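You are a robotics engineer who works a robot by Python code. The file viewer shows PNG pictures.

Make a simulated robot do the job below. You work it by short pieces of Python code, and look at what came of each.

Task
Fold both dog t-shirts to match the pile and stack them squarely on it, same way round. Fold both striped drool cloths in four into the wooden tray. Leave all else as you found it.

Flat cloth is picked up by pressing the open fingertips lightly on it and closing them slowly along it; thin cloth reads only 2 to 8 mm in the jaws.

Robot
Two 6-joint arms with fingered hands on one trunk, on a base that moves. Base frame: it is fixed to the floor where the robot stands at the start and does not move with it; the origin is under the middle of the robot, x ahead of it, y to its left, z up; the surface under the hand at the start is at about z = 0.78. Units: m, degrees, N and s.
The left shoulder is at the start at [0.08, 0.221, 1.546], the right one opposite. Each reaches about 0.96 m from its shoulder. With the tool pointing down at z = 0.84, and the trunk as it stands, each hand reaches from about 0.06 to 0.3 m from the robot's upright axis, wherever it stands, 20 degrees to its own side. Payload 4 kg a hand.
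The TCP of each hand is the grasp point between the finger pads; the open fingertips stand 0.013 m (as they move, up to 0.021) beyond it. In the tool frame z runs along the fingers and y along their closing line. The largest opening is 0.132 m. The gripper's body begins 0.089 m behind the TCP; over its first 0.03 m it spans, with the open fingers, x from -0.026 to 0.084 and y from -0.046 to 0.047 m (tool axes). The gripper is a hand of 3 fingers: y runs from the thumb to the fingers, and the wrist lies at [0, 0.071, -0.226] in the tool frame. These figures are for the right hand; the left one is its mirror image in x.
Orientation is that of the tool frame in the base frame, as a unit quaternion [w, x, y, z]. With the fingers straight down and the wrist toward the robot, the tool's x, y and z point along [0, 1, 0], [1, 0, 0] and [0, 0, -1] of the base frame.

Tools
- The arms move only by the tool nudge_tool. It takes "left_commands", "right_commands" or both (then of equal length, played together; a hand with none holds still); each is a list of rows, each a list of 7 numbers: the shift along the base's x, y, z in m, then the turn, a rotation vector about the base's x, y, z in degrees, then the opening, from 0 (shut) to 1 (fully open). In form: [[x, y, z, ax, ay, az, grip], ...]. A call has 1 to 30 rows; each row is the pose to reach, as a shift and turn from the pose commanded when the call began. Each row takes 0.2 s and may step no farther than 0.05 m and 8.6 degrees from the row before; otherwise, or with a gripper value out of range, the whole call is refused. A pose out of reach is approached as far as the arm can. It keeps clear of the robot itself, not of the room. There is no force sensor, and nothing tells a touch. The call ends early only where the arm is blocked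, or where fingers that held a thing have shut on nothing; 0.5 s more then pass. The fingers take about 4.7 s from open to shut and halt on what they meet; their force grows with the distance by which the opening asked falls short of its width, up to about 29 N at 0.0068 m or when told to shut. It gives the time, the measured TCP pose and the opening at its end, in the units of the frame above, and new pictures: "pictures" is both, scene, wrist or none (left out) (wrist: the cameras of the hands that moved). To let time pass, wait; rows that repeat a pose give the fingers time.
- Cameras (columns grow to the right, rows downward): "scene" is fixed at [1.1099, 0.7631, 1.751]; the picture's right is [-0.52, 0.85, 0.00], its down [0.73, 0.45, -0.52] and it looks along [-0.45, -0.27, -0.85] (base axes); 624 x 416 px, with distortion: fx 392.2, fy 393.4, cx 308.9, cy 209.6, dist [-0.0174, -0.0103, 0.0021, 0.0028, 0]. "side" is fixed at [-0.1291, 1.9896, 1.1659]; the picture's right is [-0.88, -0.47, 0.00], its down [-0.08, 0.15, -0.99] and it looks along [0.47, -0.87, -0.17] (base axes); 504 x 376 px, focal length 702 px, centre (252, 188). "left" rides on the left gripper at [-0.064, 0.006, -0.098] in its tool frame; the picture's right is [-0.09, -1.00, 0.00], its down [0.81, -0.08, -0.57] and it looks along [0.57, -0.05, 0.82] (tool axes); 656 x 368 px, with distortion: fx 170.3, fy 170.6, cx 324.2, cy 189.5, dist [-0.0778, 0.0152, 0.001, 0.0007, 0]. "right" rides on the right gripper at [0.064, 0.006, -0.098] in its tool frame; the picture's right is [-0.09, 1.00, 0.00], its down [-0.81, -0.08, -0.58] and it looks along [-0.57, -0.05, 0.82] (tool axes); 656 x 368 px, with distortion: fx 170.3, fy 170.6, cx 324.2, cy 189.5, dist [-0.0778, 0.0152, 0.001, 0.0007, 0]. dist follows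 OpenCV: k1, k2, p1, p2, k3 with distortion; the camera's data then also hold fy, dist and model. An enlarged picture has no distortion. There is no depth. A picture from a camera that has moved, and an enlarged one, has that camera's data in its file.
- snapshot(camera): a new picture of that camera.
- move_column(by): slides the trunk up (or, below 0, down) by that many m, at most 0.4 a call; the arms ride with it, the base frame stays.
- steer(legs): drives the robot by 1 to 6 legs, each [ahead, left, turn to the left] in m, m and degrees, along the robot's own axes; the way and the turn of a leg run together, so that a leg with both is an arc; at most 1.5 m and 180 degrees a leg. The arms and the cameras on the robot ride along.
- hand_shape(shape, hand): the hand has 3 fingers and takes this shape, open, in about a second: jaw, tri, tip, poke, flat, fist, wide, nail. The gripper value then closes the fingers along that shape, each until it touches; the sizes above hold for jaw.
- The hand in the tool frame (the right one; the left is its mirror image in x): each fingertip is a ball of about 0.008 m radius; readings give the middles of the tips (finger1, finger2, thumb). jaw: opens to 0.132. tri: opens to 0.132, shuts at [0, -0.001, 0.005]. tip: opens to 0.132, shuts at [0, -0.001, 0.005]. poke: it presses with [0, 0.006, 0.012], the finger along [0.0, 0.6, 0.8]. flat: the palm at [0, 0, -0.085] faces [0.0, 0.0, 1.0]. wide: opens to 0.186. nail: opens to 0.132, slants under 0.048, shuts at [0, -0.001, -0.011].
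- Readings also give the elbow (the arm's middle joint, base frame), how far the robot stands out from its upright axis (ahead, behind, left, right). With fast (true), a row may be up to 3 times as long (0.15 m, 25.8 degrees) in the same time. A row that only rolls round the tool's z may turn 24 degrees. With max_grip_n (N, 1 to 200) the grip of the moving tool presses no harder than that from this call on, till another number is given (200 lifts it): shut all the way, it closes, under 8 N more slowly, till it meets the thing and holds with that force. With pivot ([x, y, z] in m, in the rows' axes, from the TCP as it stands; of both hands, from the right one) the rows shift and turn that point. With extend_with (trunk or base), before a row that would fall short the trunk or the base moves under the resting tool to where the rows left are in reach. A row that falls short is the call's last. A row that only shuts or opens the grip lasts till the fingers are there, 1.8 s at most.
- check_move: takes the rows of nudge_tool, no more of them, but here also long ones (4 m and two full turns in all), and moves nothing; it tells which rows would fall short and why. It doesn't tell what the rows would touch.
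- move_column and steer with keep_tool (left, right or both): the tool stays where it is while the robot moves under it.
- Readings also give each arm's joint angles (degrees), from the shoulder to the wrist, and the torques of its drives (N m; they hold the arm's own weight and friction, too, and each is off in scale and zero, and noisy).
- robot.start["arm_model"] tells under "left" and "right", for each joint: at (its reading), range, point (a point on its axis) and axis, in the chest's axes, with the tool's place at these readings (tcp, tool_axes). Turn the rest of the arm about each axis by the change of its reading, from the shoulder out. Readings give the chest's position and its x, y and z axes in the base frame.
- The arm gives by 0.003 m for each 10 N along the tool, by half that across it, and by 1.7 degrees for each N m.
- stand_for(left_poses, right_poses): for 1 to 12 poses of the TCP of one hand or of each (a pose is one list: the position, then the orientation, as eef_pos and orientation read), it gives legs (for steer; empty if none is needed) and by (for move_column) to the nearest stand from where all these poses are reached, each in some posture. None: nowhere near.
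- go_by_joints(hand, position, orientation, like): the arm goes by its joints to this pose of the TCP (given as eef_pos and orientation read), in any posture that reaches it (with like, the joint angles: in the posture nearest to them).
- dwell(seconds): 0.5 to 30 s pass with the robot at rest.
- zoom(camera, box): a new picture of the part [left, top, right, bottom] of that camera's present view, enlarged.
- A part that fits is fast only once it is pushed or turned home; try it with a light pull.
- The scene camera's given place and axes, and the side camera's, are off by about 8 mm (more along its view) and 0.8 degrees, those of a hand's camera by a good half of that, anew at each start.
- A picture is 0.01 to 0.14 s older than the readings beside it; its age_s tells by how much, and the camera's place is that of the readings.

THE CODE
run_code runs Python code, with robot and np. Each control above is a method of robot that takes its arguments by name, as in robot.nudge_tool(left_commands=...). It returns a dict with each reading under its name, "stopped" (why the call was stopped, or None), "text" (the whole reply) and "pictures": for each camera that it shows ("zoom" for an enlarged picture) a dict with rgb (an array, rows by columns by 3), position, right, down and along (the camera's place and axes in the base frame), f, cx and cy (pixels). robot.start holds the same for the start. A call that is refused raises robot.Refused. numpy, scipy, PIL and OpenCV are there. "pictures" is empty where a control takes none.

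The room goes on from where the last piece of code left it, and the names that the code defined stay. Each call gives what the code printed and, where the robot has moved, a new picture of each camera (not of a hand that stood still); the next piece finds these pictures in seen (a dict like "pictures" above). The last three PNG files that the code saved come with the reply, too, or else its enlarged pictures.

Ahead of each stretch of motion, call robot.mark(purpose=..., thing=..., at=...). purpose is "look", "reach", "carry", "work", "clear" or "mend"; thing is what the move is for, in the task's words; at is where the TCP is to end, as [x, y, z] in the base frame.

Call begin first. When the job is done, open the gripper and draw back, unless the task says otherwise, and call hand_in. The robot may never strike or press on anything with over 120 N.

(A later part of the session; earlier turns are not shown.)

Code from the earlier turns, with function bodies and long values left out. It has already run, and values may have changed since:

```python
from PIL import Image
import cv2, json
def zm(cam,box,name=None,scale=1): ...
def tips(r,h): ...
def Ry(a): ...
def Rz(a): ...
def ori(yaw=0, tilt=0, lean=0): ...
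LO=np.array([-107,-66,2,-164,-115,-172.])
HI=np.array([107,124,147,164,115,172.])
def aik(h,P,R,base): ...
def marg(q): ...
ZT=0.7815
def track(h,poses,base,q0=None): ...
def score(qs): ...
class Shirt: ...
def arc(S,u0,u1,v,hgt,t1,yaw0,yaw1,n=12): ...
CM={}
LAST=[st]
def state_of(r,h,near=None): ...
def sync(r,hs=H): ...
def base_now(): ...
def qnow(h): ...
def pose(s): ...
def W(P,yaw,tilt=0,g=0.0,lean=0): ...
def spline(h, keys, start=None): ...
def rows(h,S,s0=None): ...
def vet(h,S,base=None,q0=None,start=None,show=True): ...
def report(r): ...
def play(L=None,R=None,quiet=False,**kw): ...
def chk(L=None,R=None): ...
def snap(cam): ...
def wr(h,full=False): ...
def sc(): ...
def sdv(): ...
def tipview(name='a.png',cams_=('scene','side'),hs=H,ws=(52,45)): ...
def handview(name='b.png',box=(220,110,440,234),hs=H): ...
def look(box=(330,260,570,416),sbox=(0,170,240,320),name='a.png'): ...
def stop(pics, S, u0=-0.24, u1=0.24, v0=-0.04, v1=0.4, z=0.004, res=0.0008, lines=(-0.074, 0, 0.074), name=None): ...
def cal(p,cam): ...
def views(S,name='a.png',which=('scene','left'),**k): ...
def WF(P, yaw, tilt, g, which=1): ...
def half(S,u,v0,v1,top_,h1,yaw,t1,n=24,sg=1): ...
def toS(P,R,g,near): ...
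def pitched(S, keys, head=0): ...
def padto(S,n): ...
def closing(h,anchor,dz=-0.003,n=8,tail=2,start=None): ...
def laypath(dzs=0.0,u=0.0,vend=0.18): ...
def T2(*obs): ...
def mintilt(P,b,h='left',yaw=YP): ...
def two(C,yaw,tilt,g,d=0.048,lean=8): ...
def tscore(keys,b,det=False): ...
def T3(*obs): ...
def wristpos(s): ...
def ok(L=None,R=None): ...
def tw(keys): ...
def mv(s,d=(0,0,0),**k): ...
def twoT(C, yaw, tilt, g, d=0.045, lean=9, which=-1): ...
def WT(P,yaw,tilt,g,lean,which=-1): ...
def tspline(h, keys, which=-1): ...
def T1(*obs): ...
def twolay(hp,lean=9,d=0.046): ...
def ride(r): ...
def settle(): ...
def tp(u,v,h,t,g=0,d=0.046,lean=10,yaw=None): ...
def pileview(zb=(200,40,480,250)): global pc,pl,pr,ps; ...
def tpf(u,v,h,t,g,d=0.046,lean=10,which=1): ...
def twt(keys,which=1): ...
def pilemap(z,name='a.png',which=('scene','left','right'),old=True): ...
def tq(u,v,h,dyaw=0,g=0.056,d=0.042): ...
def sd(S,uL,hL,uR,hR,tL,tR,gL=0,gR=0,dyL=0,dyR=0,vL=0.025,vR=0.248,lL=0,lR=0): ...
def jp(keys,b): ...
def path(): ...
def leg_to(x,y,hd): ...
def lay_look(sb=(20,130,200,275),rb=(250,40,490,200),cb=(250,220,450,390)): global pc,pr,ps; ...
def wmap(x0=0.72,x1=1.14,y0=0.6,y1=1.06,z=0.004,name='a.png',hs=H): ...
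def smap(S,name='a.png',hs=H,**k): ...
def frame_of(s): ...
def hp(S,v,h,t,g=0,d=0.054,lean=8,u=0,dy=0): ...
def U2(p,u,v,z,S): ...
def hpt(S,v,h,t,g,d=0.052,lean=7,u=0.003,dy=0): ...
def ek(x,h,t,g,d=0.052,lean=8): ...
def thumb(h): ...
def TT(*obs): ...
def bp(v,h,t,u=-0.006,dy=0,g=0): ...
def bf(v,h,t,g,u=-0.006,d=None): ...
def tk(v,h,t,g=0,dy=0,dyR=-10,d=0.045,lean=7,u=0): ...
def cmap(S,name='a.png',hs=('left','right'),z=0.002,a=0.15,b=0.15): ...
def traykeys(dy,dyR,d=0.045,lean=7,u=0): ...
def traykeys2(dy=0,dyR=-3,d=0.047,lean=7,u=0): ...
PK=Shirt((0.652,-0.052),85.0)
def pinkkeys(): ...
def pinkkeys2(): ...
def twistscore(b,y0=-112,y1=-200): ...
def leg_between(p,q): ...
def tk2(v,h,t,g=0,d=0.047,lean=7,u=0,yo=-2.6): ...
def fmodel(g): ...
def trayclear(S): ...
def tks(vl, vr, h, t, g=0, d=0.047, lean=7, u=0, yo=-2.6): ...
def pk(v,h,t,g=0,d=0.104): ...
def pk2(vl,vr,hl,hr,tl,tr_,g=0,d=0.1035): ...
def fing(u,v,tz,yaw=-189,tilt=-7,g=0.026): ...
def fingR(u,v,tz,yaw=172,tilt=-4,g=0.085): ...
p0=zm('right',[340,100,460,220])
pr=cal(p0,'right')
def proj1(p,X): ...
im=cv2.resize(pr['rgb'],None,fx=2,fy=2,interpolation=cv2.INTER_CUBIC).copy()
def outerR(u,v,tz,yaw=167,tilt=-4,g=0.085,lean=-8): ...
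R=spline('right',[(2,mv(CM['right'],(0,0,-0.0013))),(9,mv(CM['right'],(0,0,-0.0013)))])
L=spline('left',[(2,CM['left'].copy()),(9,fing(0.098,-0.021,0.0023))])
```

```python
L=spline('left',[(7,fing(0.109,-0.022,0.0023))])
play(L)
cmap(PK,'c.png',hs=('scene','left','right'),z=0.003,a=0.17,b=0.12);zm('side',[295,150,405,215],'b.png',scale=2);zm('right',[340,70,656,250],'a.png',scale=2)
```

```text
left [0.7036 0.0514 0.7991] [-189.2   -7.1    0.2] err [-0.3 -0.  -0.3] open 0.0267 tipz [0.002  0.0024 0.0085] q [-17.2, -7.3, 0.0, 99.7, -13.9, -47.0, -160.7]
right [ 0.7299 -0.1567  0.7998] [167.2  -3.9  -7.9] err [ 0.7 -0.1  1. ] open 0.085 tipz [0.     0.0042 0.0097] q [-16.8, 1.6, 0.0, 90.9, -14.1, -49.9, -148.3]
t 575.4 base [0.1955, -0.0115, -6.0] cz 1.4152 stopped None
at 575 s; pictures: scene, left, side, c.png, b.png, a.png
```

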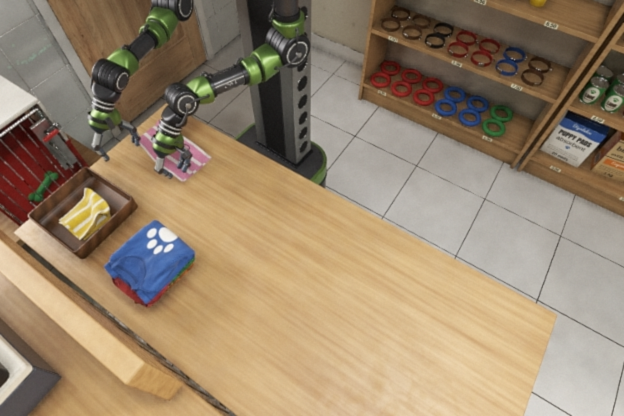

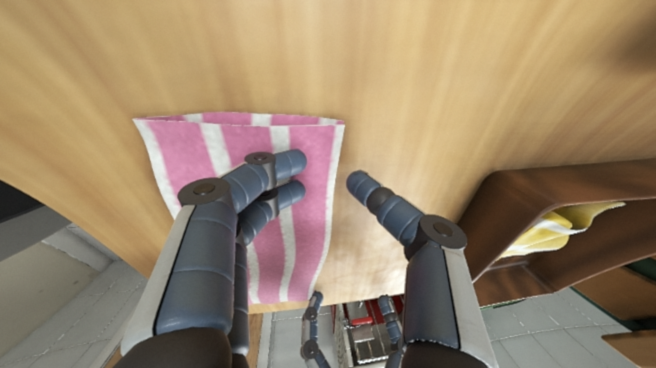

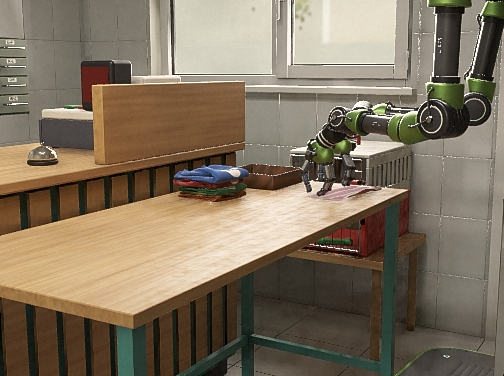

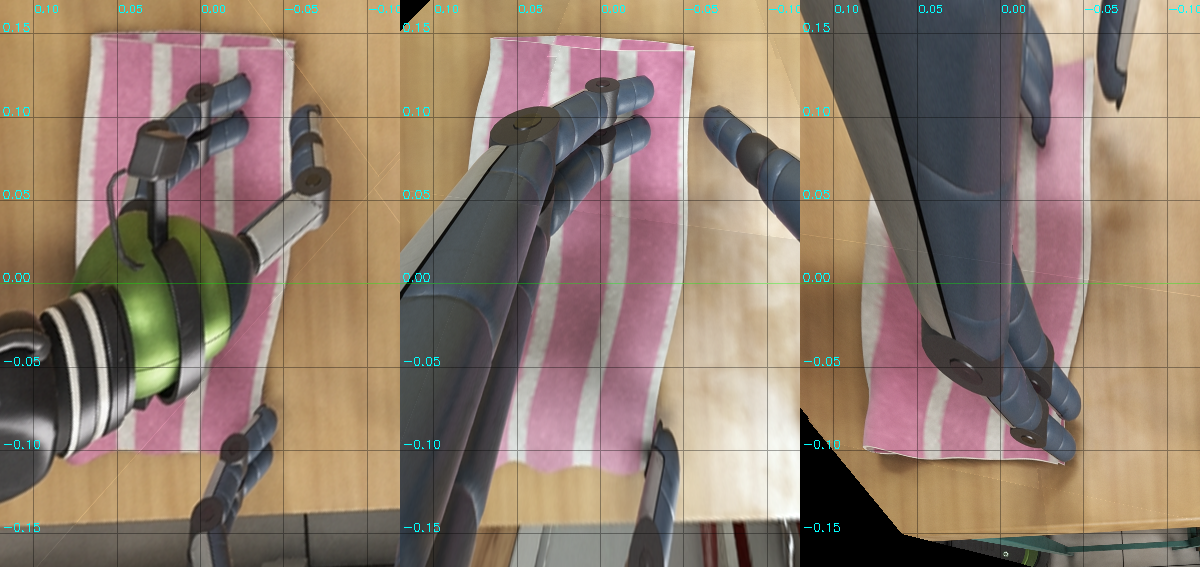

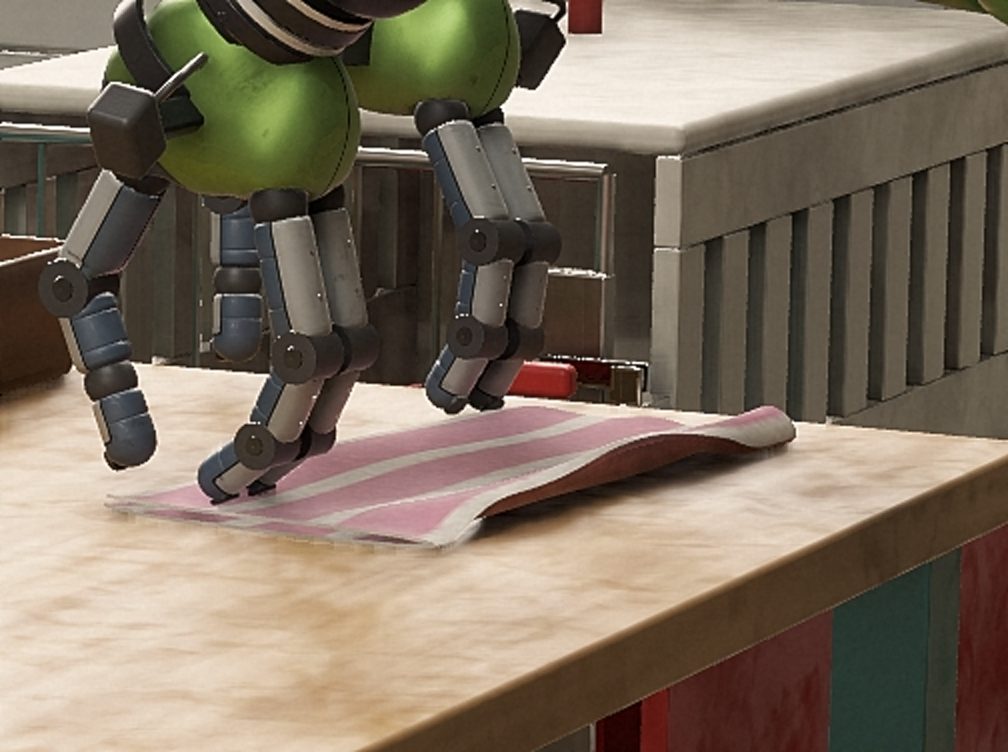

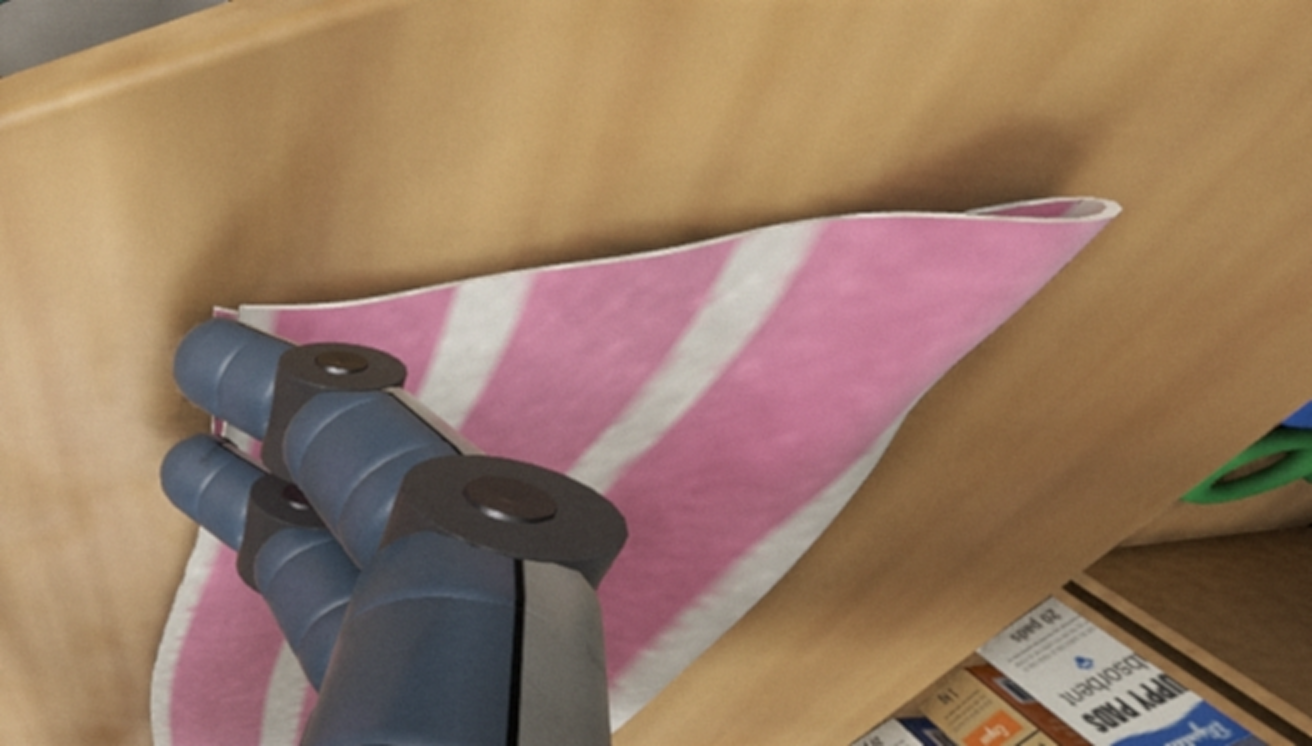

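```python
C0=PK.P(0.022,0.014,0);print(C0)
b=base_now()
for C1 in [(0.67,-0.01),(0.67,0.01),(0.65,0.0),(0.68,-0.03)]:
  for y0 in (98,102,106,110):
    S=np.array([W([C0[0]+(C1[0]-C0[0])*t,C0[1]+(C1[1]-C0[1])*t,ZT+0.01],y0+92*t,1,0.096) for t in np.linspace(0,1,12)])
    S=np.vstack([mv(S[0],(0,0,0.03)),S])
    q=track('right',[pose(s) for s in S],b);print(C1,y0,round(score(q),1),np.minimum(q-LO,HI-q).min(0).round())
```

```text
[ 0.6399707  -0.02886354  0.7815    ]
(0.67, -0.01) 98 4.3 [ 64.  71.  60. 125.   4.  19.]
(0.67, -0.01) 102 6.3 [ 64.  71.  60. 125.   6.  13.]
(0.67, -0.01) 106 7.7 [ 64.  71.  60. 125.   8.   8.]
(0.67, -0.01) 110 2.0 [ 64.  70.  60. 125.  11.   2.]
(0.67, 0.01) 98 4.3 [ 63.  73.  63. 125.   4.  22.]
(0.67, 0.01) 102 6.3 [ 63.  72.  62. 125.   6.  16.]
(0.67, 0.01) 106 8.5 [ 63.  72.  62. 125.   8.  11.]
(0.67, 0.01) 110 4.9 [ 63.  72.  61. 125.  11.   5.]
(0.65, 0.0) 98 4.3 [ 63.  69.  58. 125.   4.  22.]
(0.65, 0.0) 102 6.3 [ 63.  69.  58. 125.   6.  16.]
(0.65, 0.0) 106 8.5 [ 63.  69.  58. 125.   8.  11.]
(0.65, 0.0) 110 5.2 [ 63.  69.  58. 125.  11.   5.]
(0.68, -0.03) 98 4.3 [ 64.  71.  60. 125.   4.  15.]
(0.68, -0.03) 102 6.3 [ 64.  71.  60. 125.   6.  10.]
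(0.68, -0.03) 106 3.9 [ 64.  70.  60. 125.   8.   4.]
(0.68, -0.03) 110 -1.9 [ 64.  70.  59. 125.  11.  -2.]
at 575 s; pictures: none, as the robot has not moved
```

```python
robot.mark(purpose='reach',thing='pink drool cloth',at=[C0[0],C0[1],ZT+0.012])
R=spline('right',[(3,mv(CM['right'],(-0.002,0.002,0.026),yaw=163,g=0.087)),(17,W([C0[0],C0[1],ZT+0.04],105,1,0.096)),(23,W([C0[0],C0[1],ZT+0.0118],105,1,0.096))])
L=padto(spline('left',[(3,mv(CM['left'],(0,0.003,0.026))),(13,W([0.68,0.19,ZT+0.07],-196,0,0.034))]),len(R))
vet('left',L);vet('right',R);ok(L,R);play(L,R)
cmap(PK,'c.png',hs=('scene','left','right'),z=0.003,a=0.17,b=0.12);zm('side',[295,150,405,215],'b.png',scale=2)
```

```text
left step 0.02 1.5 margin [ 90.  56.  34. 150.  51. -28.] min|q5| 47.0 dq 6.0 end [   8.  -10.  113.   13.  -64. -200.]
right step 0.016 5.8 margin [ 64.  67.  52. 123.   8.  24.] min|q5| 49.0 dq 7.0 end [ -43.   13.   77.  -37. -103.  -73.]
left hand would fall short: row 7, 8, 9, 10, 11, 12, 13, 14, 15, 16, 17, 18, 19, 20, 21, 22, 23 (row 7: joint 6 at its end (1 is at the shoulder); short by 0.014 m and 1.0 degrees; another posture of the arm reaches the last pose; with extend_with the robot looks for a place from which the rows are in reach)
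right hand would fall short: row 16, 17, 18, 19, 20, 21, 22, 23 (row 16: the arm would meet the other arm; short by 0.004 m and 2.0 degrees; no clear posture reaches the last pose from here; it does with the base 0.071 m ahead and 0.071 to the left; it does with the tool turned by [14.0, 4.0, 0.0] degrees about the base axes; with extend_with the robot looks for a place from which the rows are in reach)
left fingertips at the last pose, as now bent (base frame): [[0.663, 0.208, 0.846], [0.656, 0.185, 0.846], [0.702, 0.184, 0.847]]
right fingertips at the last pose, as now bent (base frame): [[0.615, 0.017, 0.788], [0.639, 0.023, 0.788], [0.653, -0.078, 0.787]]
Traceback (most recent call last):
  File "code206", line 4, in <module>
    vet('left',L);vet('right',R);ok(L,R);play(L,R)
                                 ~~^^^^^
  File "code62", line 10, in ok
    if 'every row' not in t: print(t);raise RuntimeError('not in reach')
                                      ^^^^^^^^^^^^^^^^^^^^^^^^^^^^^^^^^^
RuntimeError: not in reach
at 575 s; pictures: scene, side
```

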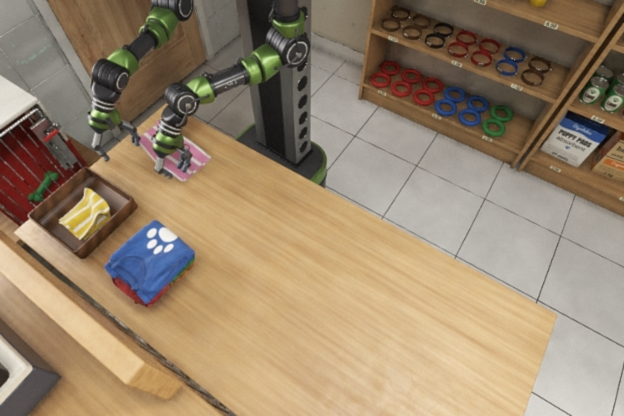

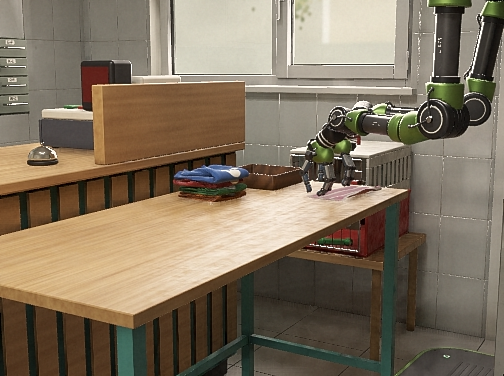

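```python
L=padto(spline('left',[(3,mv(CM['left'],(0,0.003,0.026),yaw=-187)),(13,W([0.68,0.19,ZT+0.07],-168,0,0.034))]),len(R))
vet('left',L);vet('right',R);ok(L,R);play(L,R)
cmap(PK,'c.png',hs=('scene','left','right'),z=0.003,a=0.17,b=0.12);zm('side',[295,150,405,215],'b.png',scale=2)
```

```text
left step 0.02 2.8 margin [ 90.  56.  34. 148.  51.  10.] min|q5| 47.0 dq 3.0 end [   2.  -10.  113.  -12.  -64. -162.]
right step 0.016 5.8 margin [ 64.  67.  52. 123.   8.  24.] min|q5| 49.0 dq 7.0 end [ -43.   13.   77.  -37. -103.  -73.]
left [0.6797 0.1907 0.8509] [-1.682e+02 -2.000e-01  1.000e-01] err [-0.3  0.7 -0.6] open 0.0323 tipz [0.0561 0.0558 0.0583] q [1.6, -10.7, 0.0, 113.2, -11.6, -63.9, -162.3]
right [ 0.6412 -0.0278  0.7951] [105.2   0.5  -0.3] err [1.2 1.1 1.8] open 0.0966 tipz [0.001  0.0001 0.001 ] q [-43.0, 12.5, 0.0, 77.9, -37.5, -103.7, -72.9]
t 580.5 base [0.1955, -0.0115, -6.0] cz 1.4152 stopped None
at 581 s; pictures: scene, right, left, side, c.png, b.png
```

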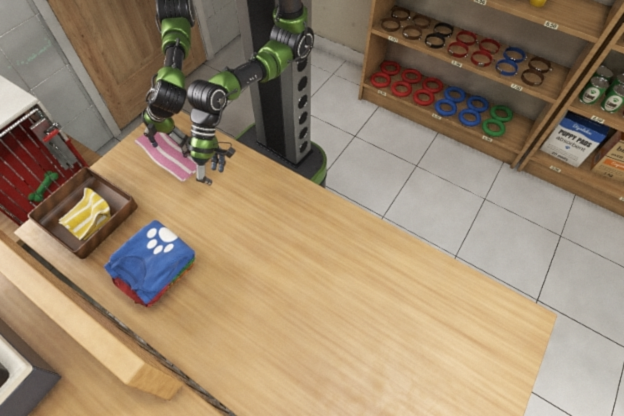

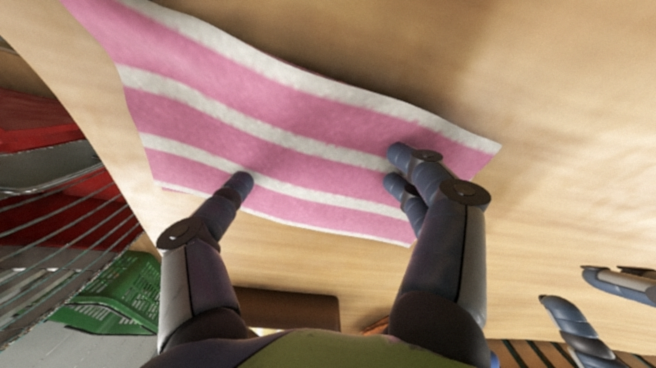

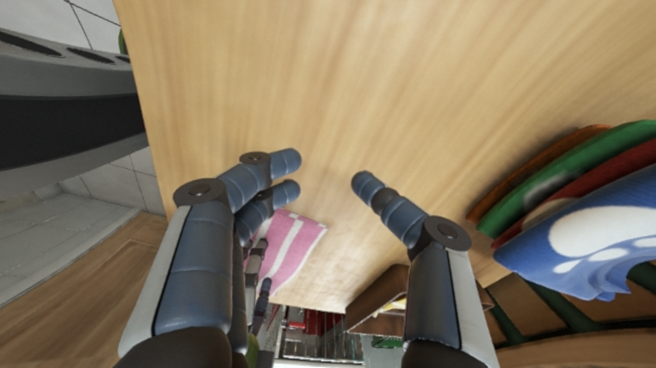

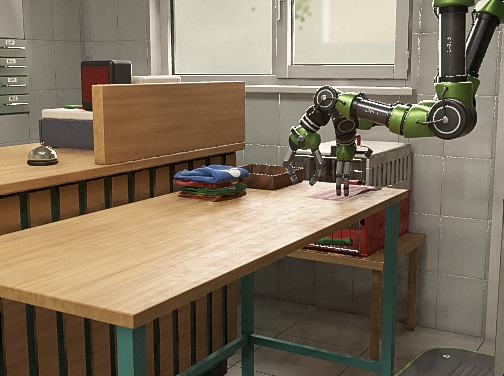

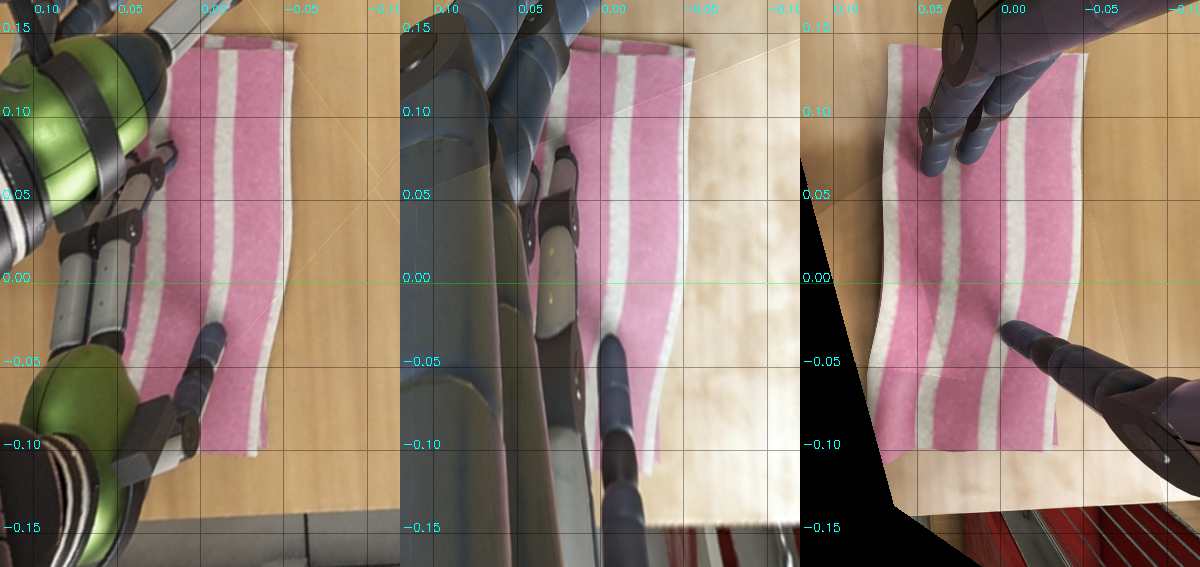

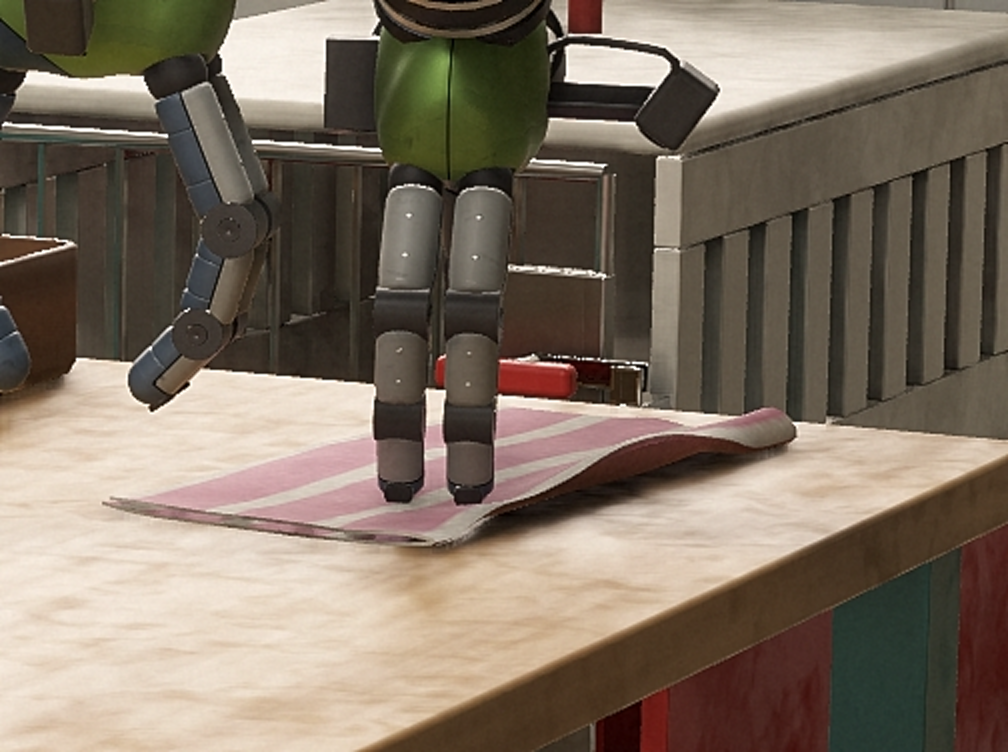

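```python
robot.mark(purpose='work',thing='pink drool cloth',at=[0.675,-0.005,ZT+0.0118])
R=spline('right',[(24,W([0.675,-0.005,ZT+0.0118],197,1.2,0.096))]);vet('right',R);ok(None,R);play(None,R)
PK2=Shirt((0.675,-0.005),82.6)
cmap(PK2,'a.png',hs=('scene','left','right'),z=0.003,a=0.11,b=0.16);zm('side',[275,150,405,225],'b.png',scale=2)
```

```text
right step 0.003 5.7 margin [ 64.  72.  61. 125.  12.   9.] min|q5| 54.0 dq 6.0 end [ -37.    6.   86.  -11.  -54. -163.]
left [0.6797 0.1904 0.851 ] [-168.2   -0.2    0. ] err [-0.3  0.4 -0.5] open 0.0323 tipz [0.0562 0.0559 0.0584] q [1.6, -10.6, 0.0, 113.2, -11.6, -63.9, -162.3]
right [ 0.677  -0.0042  0.7957] [1.965e+02 5.000e-01 1.000e-01] err [2.  0.8 2.4] open 0.0742 tipz [0.0015 0.0004 0.0011] q [-37.2, 5.5, 0.0, 86.9, -11.5, -54.4, -161.9]
t 585.7 base [0.1955, -0.0116, -6.0] cz 1.4151 stopped None
at 586 s; pictures: scene, right, side, a.png, b.png
```

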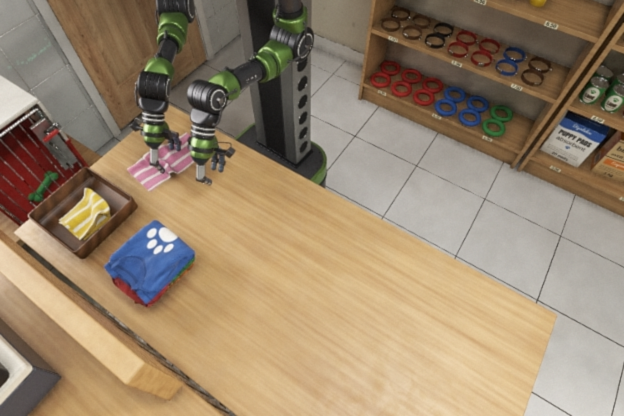

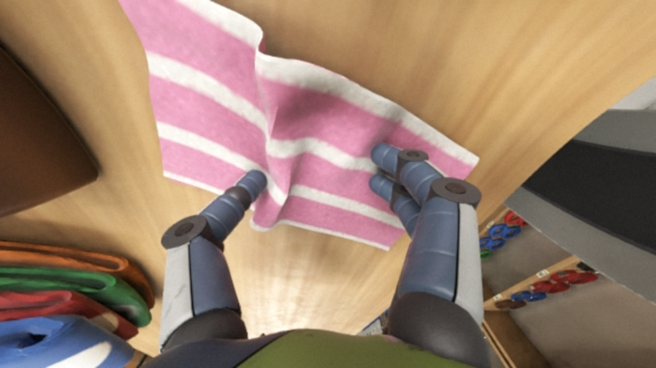

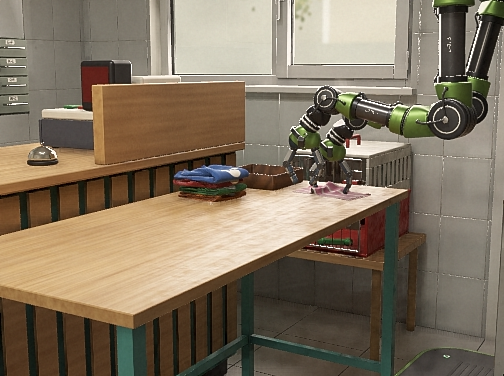

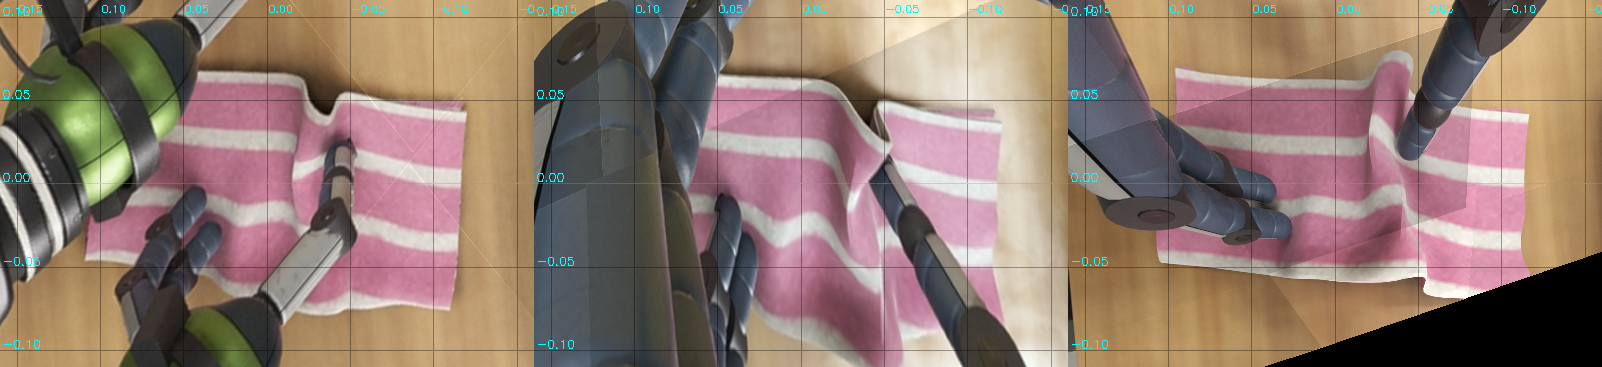

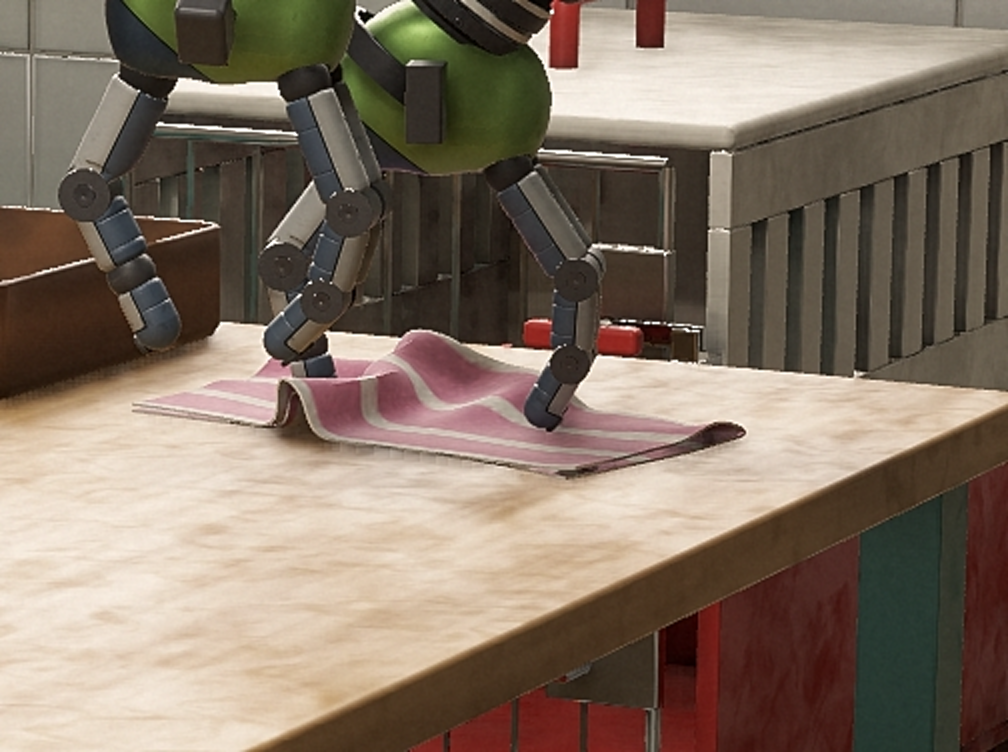

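```python
R=spline('right',[(4,mv(CM['right'],(0,0,0.0022),g=0.097)),(8,mv(CM['right'],(0,0,0.0032),g=0.099))]);play(None,R)
cmap(PK2,'a.png',hs=('scene','left','right'),z=0.003,a=0.11,b=0.16);zm('side',[275,150,405,225],'b.png',scale=2)
```

```text
left [0.68   0.1905 0.8509] [-168.2   -0.2    0. ] err [ 0.   0.5 -0.6] open 0.0323 tipz [0.0561 0.0558 0.0583] q [1.6, -10.7, 0.0, 113.2, -11.6, -63.9, -162.3]
right [ 0.6756 -0.0044  0.7952] [196.8   0.8   0.2] err [ 0.6  0.6 -1.3] open 0.099 tipz [0.0025 0.0014 0.0011] q [-37.3, 5.5, 0.0, 87.0, -11.3, -54.7, -162.3]
t 588.5 base [0.1955, -0.0116, -6.0] cz 1.4151 stopped None
at 589 s; pictures: scene, right, side, a.png, b.png
```

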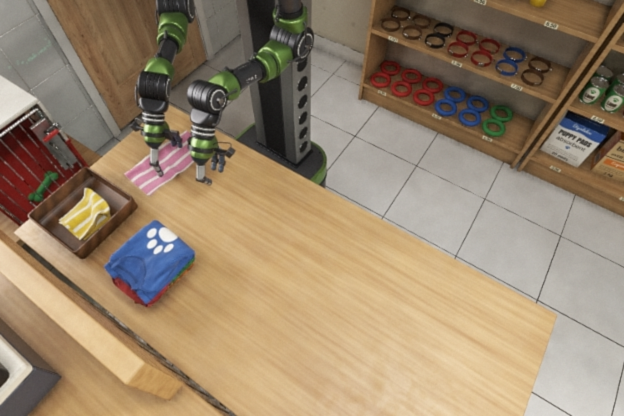

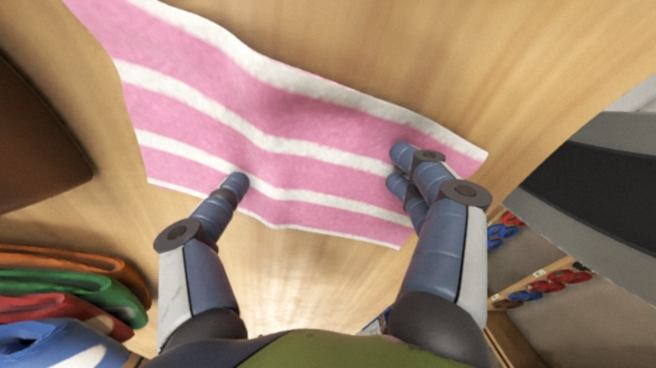

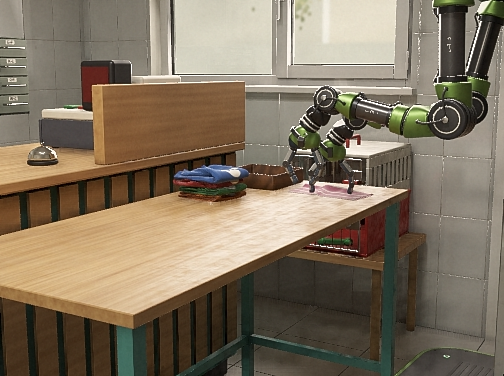

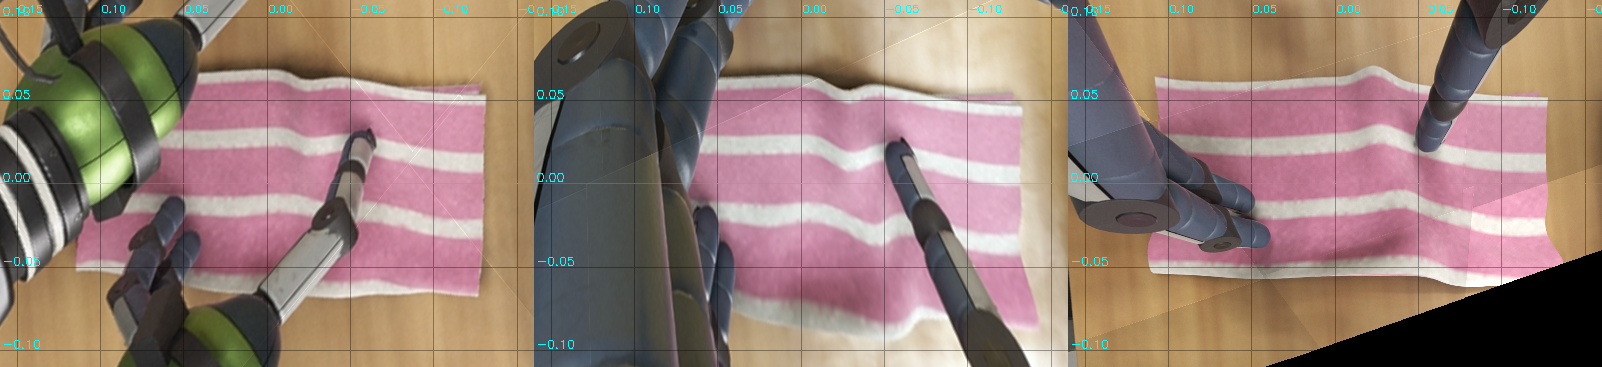

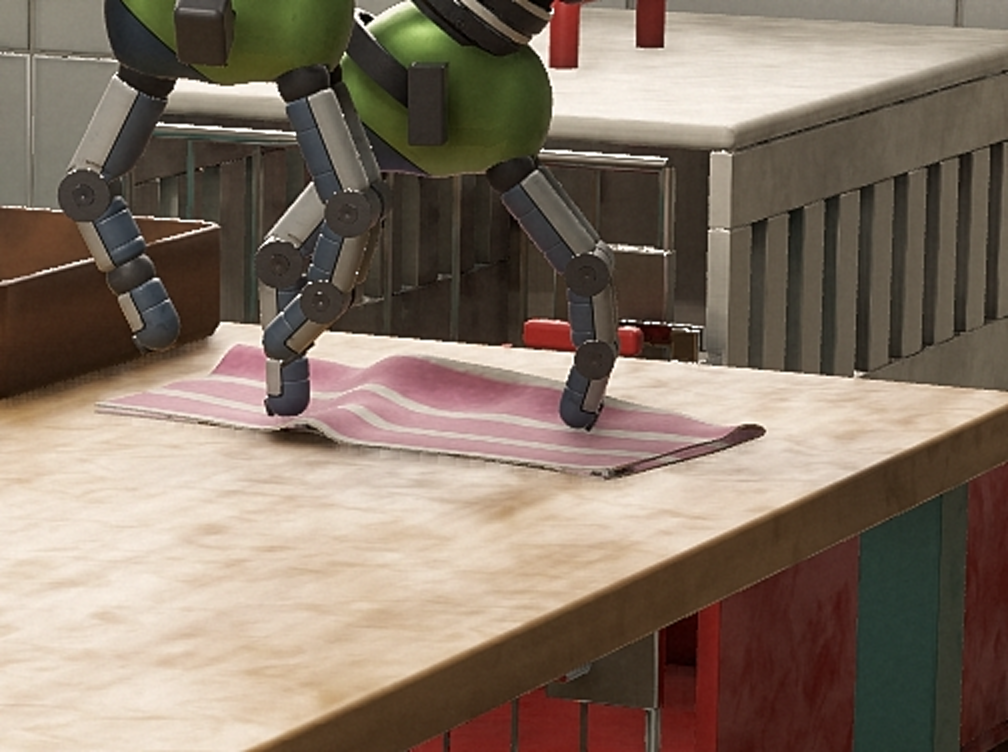

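```python
PK3=Shirt(PK2.P(-0.001,-0.009)[:2],79.4)
robot.mark(purpose='reach',thing='pink drool cloth',at=list(PK3.P(-0.045,0,0.012)))
a,b=hp(PK3,0,0.038,2,0.032,d=0.045,lean=7)
R=spline('right',[(3,mv(CM['right'],(0,0,0.0002),g=0.105)),(6,mv(CM['right'],(0,-0.002,0.024),g=0.103)),(19,b)])
L=spline('left',[(3,CM['left'].copy()),(19,a)])
vet('left',L);vet('right',R);ok(L,R);play(L,R)
cmap(PK3,'a.png',hs=('scene','left','right'),z=0.003,a=0.11,b=0.16);zm('side',[275,150,405,225],'b.png',scale=2)
```

```text
left step 0.015 2.2 margin [ 93.  56.  34. 152.  51.   4.] min|q5| 59.0 dq 1.0 end [ -14.   -4.  101.   -0.  -59. -168.]
right step 0.011 3.3 margin [ 70.  68.  52. 145.  52.   8.] min|q5| 55.0 dq 3.0 end [ -32.    2.   95.  -19.  -63. -137.]
left [0.6918 0.0373 0.8187] [-190.5    2.     7. ] err [-0.3  0.2 -0.8] open 0.0315 tipz [0.0235 0.026  0.0246] q [-14.3, -4.0, 0.0, 101.6, -0.8, -58.8, -167.6]
right [ 0.6759 -0.0512  0.8182] [169.6   2.   -6.7] err [ 0.4  0.2 -1.3] open 0.0317 tipz [0.0222 0.0255 0.0242] q [-32.1, 1.9, 0.0, 95.0, -19.1, -63.1, -137.7]
t 592.8 base [0.1955, -0.0116, -6.0] cz 1.4151 stopped None
at 593 s; pictures: scene, right, left, side, a.png, b.png
```

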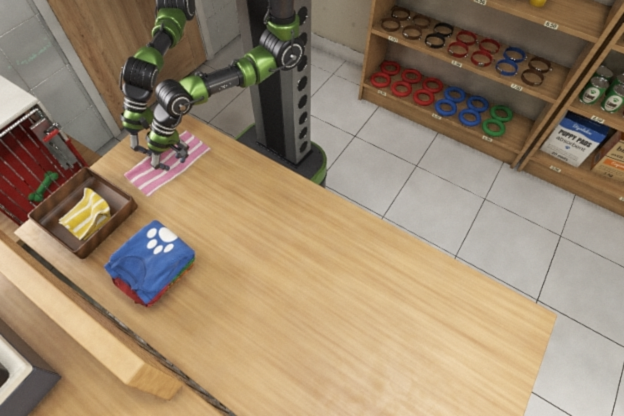

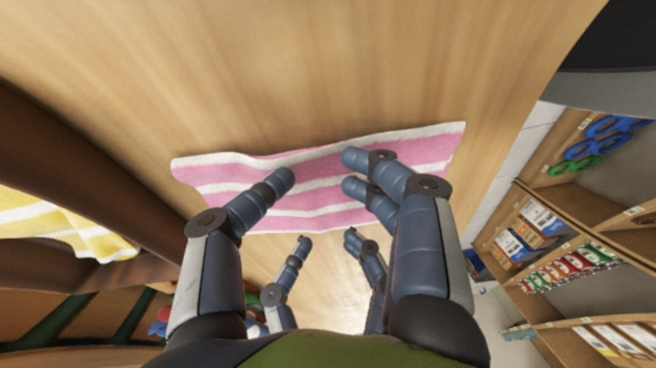

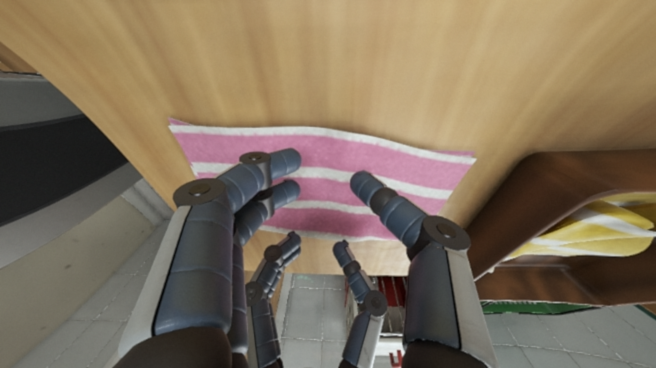

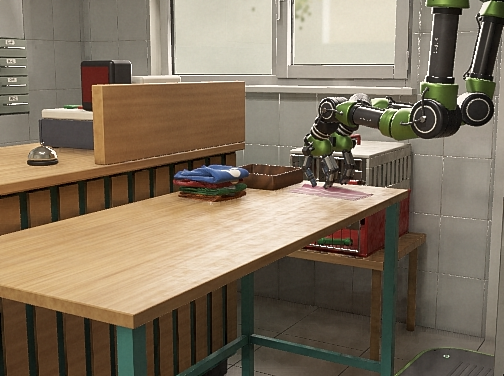

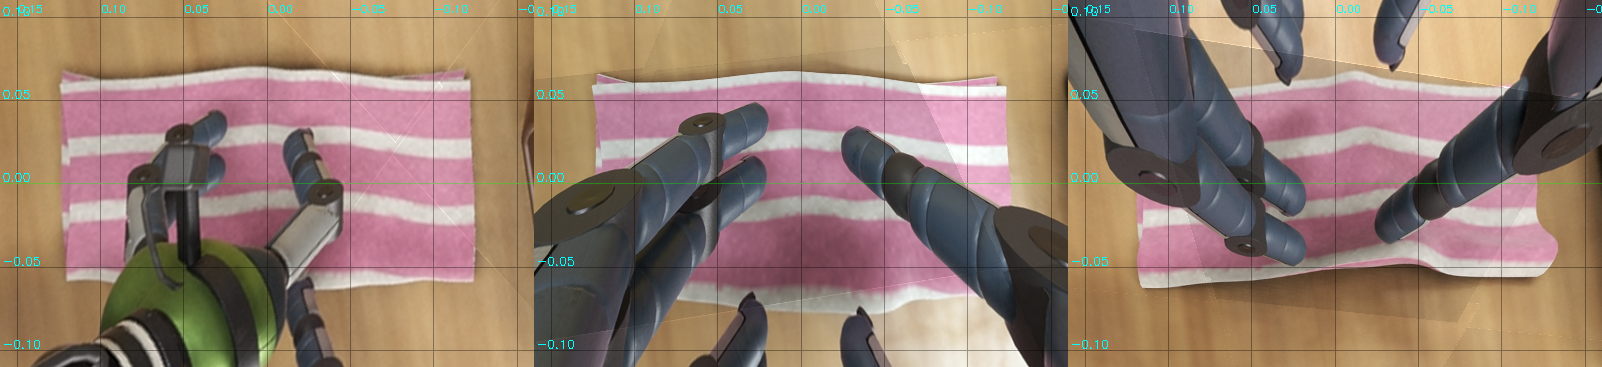

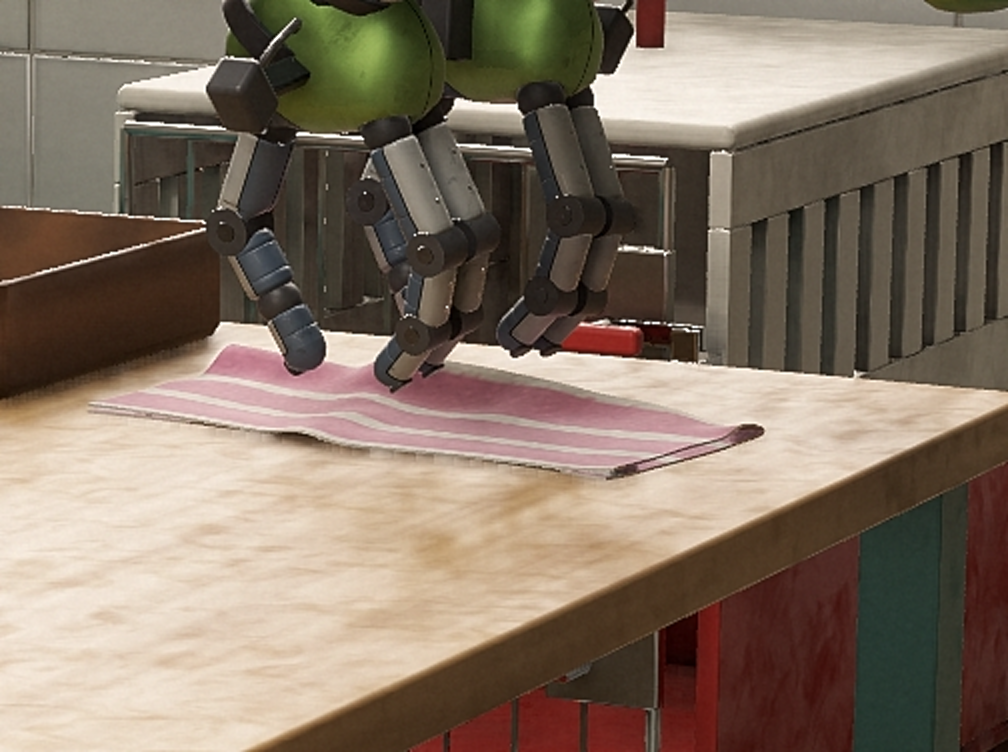

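```python
a,_=hp(PK3,0,0.0128,2,0.032,d=0.045,lean=7,u=0.004);_,b=hp(PK3,0,0.0132,2,0.032,d=0.045,lean=7,u=0.004)
a[3]+=1.5
L=spline('left',[(6,a),(7,a)]);R=spline('right',[(6,b),(7,b)])
L=np.vstack([L,closing('left',0,dz=-0.0035,n=10,start=a)]);R=np.vstack([R,closing('right',0,dz=-0.0035,n=10,start=b)])
vet('left',L);vet('right',R);ok(L,R);play(L,R)
handview('c.png');cmap(PK3,'a.png',hs=('scene','left','right'),z=0.003,a=0.11,b=0.16);zm('side',[275,150,405,225],'b.png',scale=2)
```

```text
left step 0.006 0.4 margin [ 93.  62.  46. 163.  56.   4.] min|q5| 54.0 dq 1.0 end [ -14.   -4.   96.   -1.  -54. -167.]
right step 0.006 0.0 margin [ 75.  68.  52. 144.  52.  35.] min|q5| 58.0 dq 1.0 end [ -32.    3.   89.  -20.  -58. -135.]
left [0.6934 0.0406 0.7942] [-189.2    1.9    7. ] err [ 0.6 -0.4  3.4] open 0.0128 tipz [0.0005 0.0035 0.0036] q [-13.9, -3.7, 0.0, 97.0, -1.4, -54.7, -166.5]
right [ 0.677  -0.046   0.7934] [169.6   1.9  -6.8] err [0.7 1.5 2.2] open 0.0088 tipz [0.0011 0.0026 0.0042] q [-32.6, 2.7, 0.0, 89.9, -20.2, -59.1, -135.4]
t 597.8 base [0.1955, -0.0116, -6.1] cz 1.4152 stopped None
at 598 s; pictures: scene, right, left, side, c.png, a.png, b.png
```

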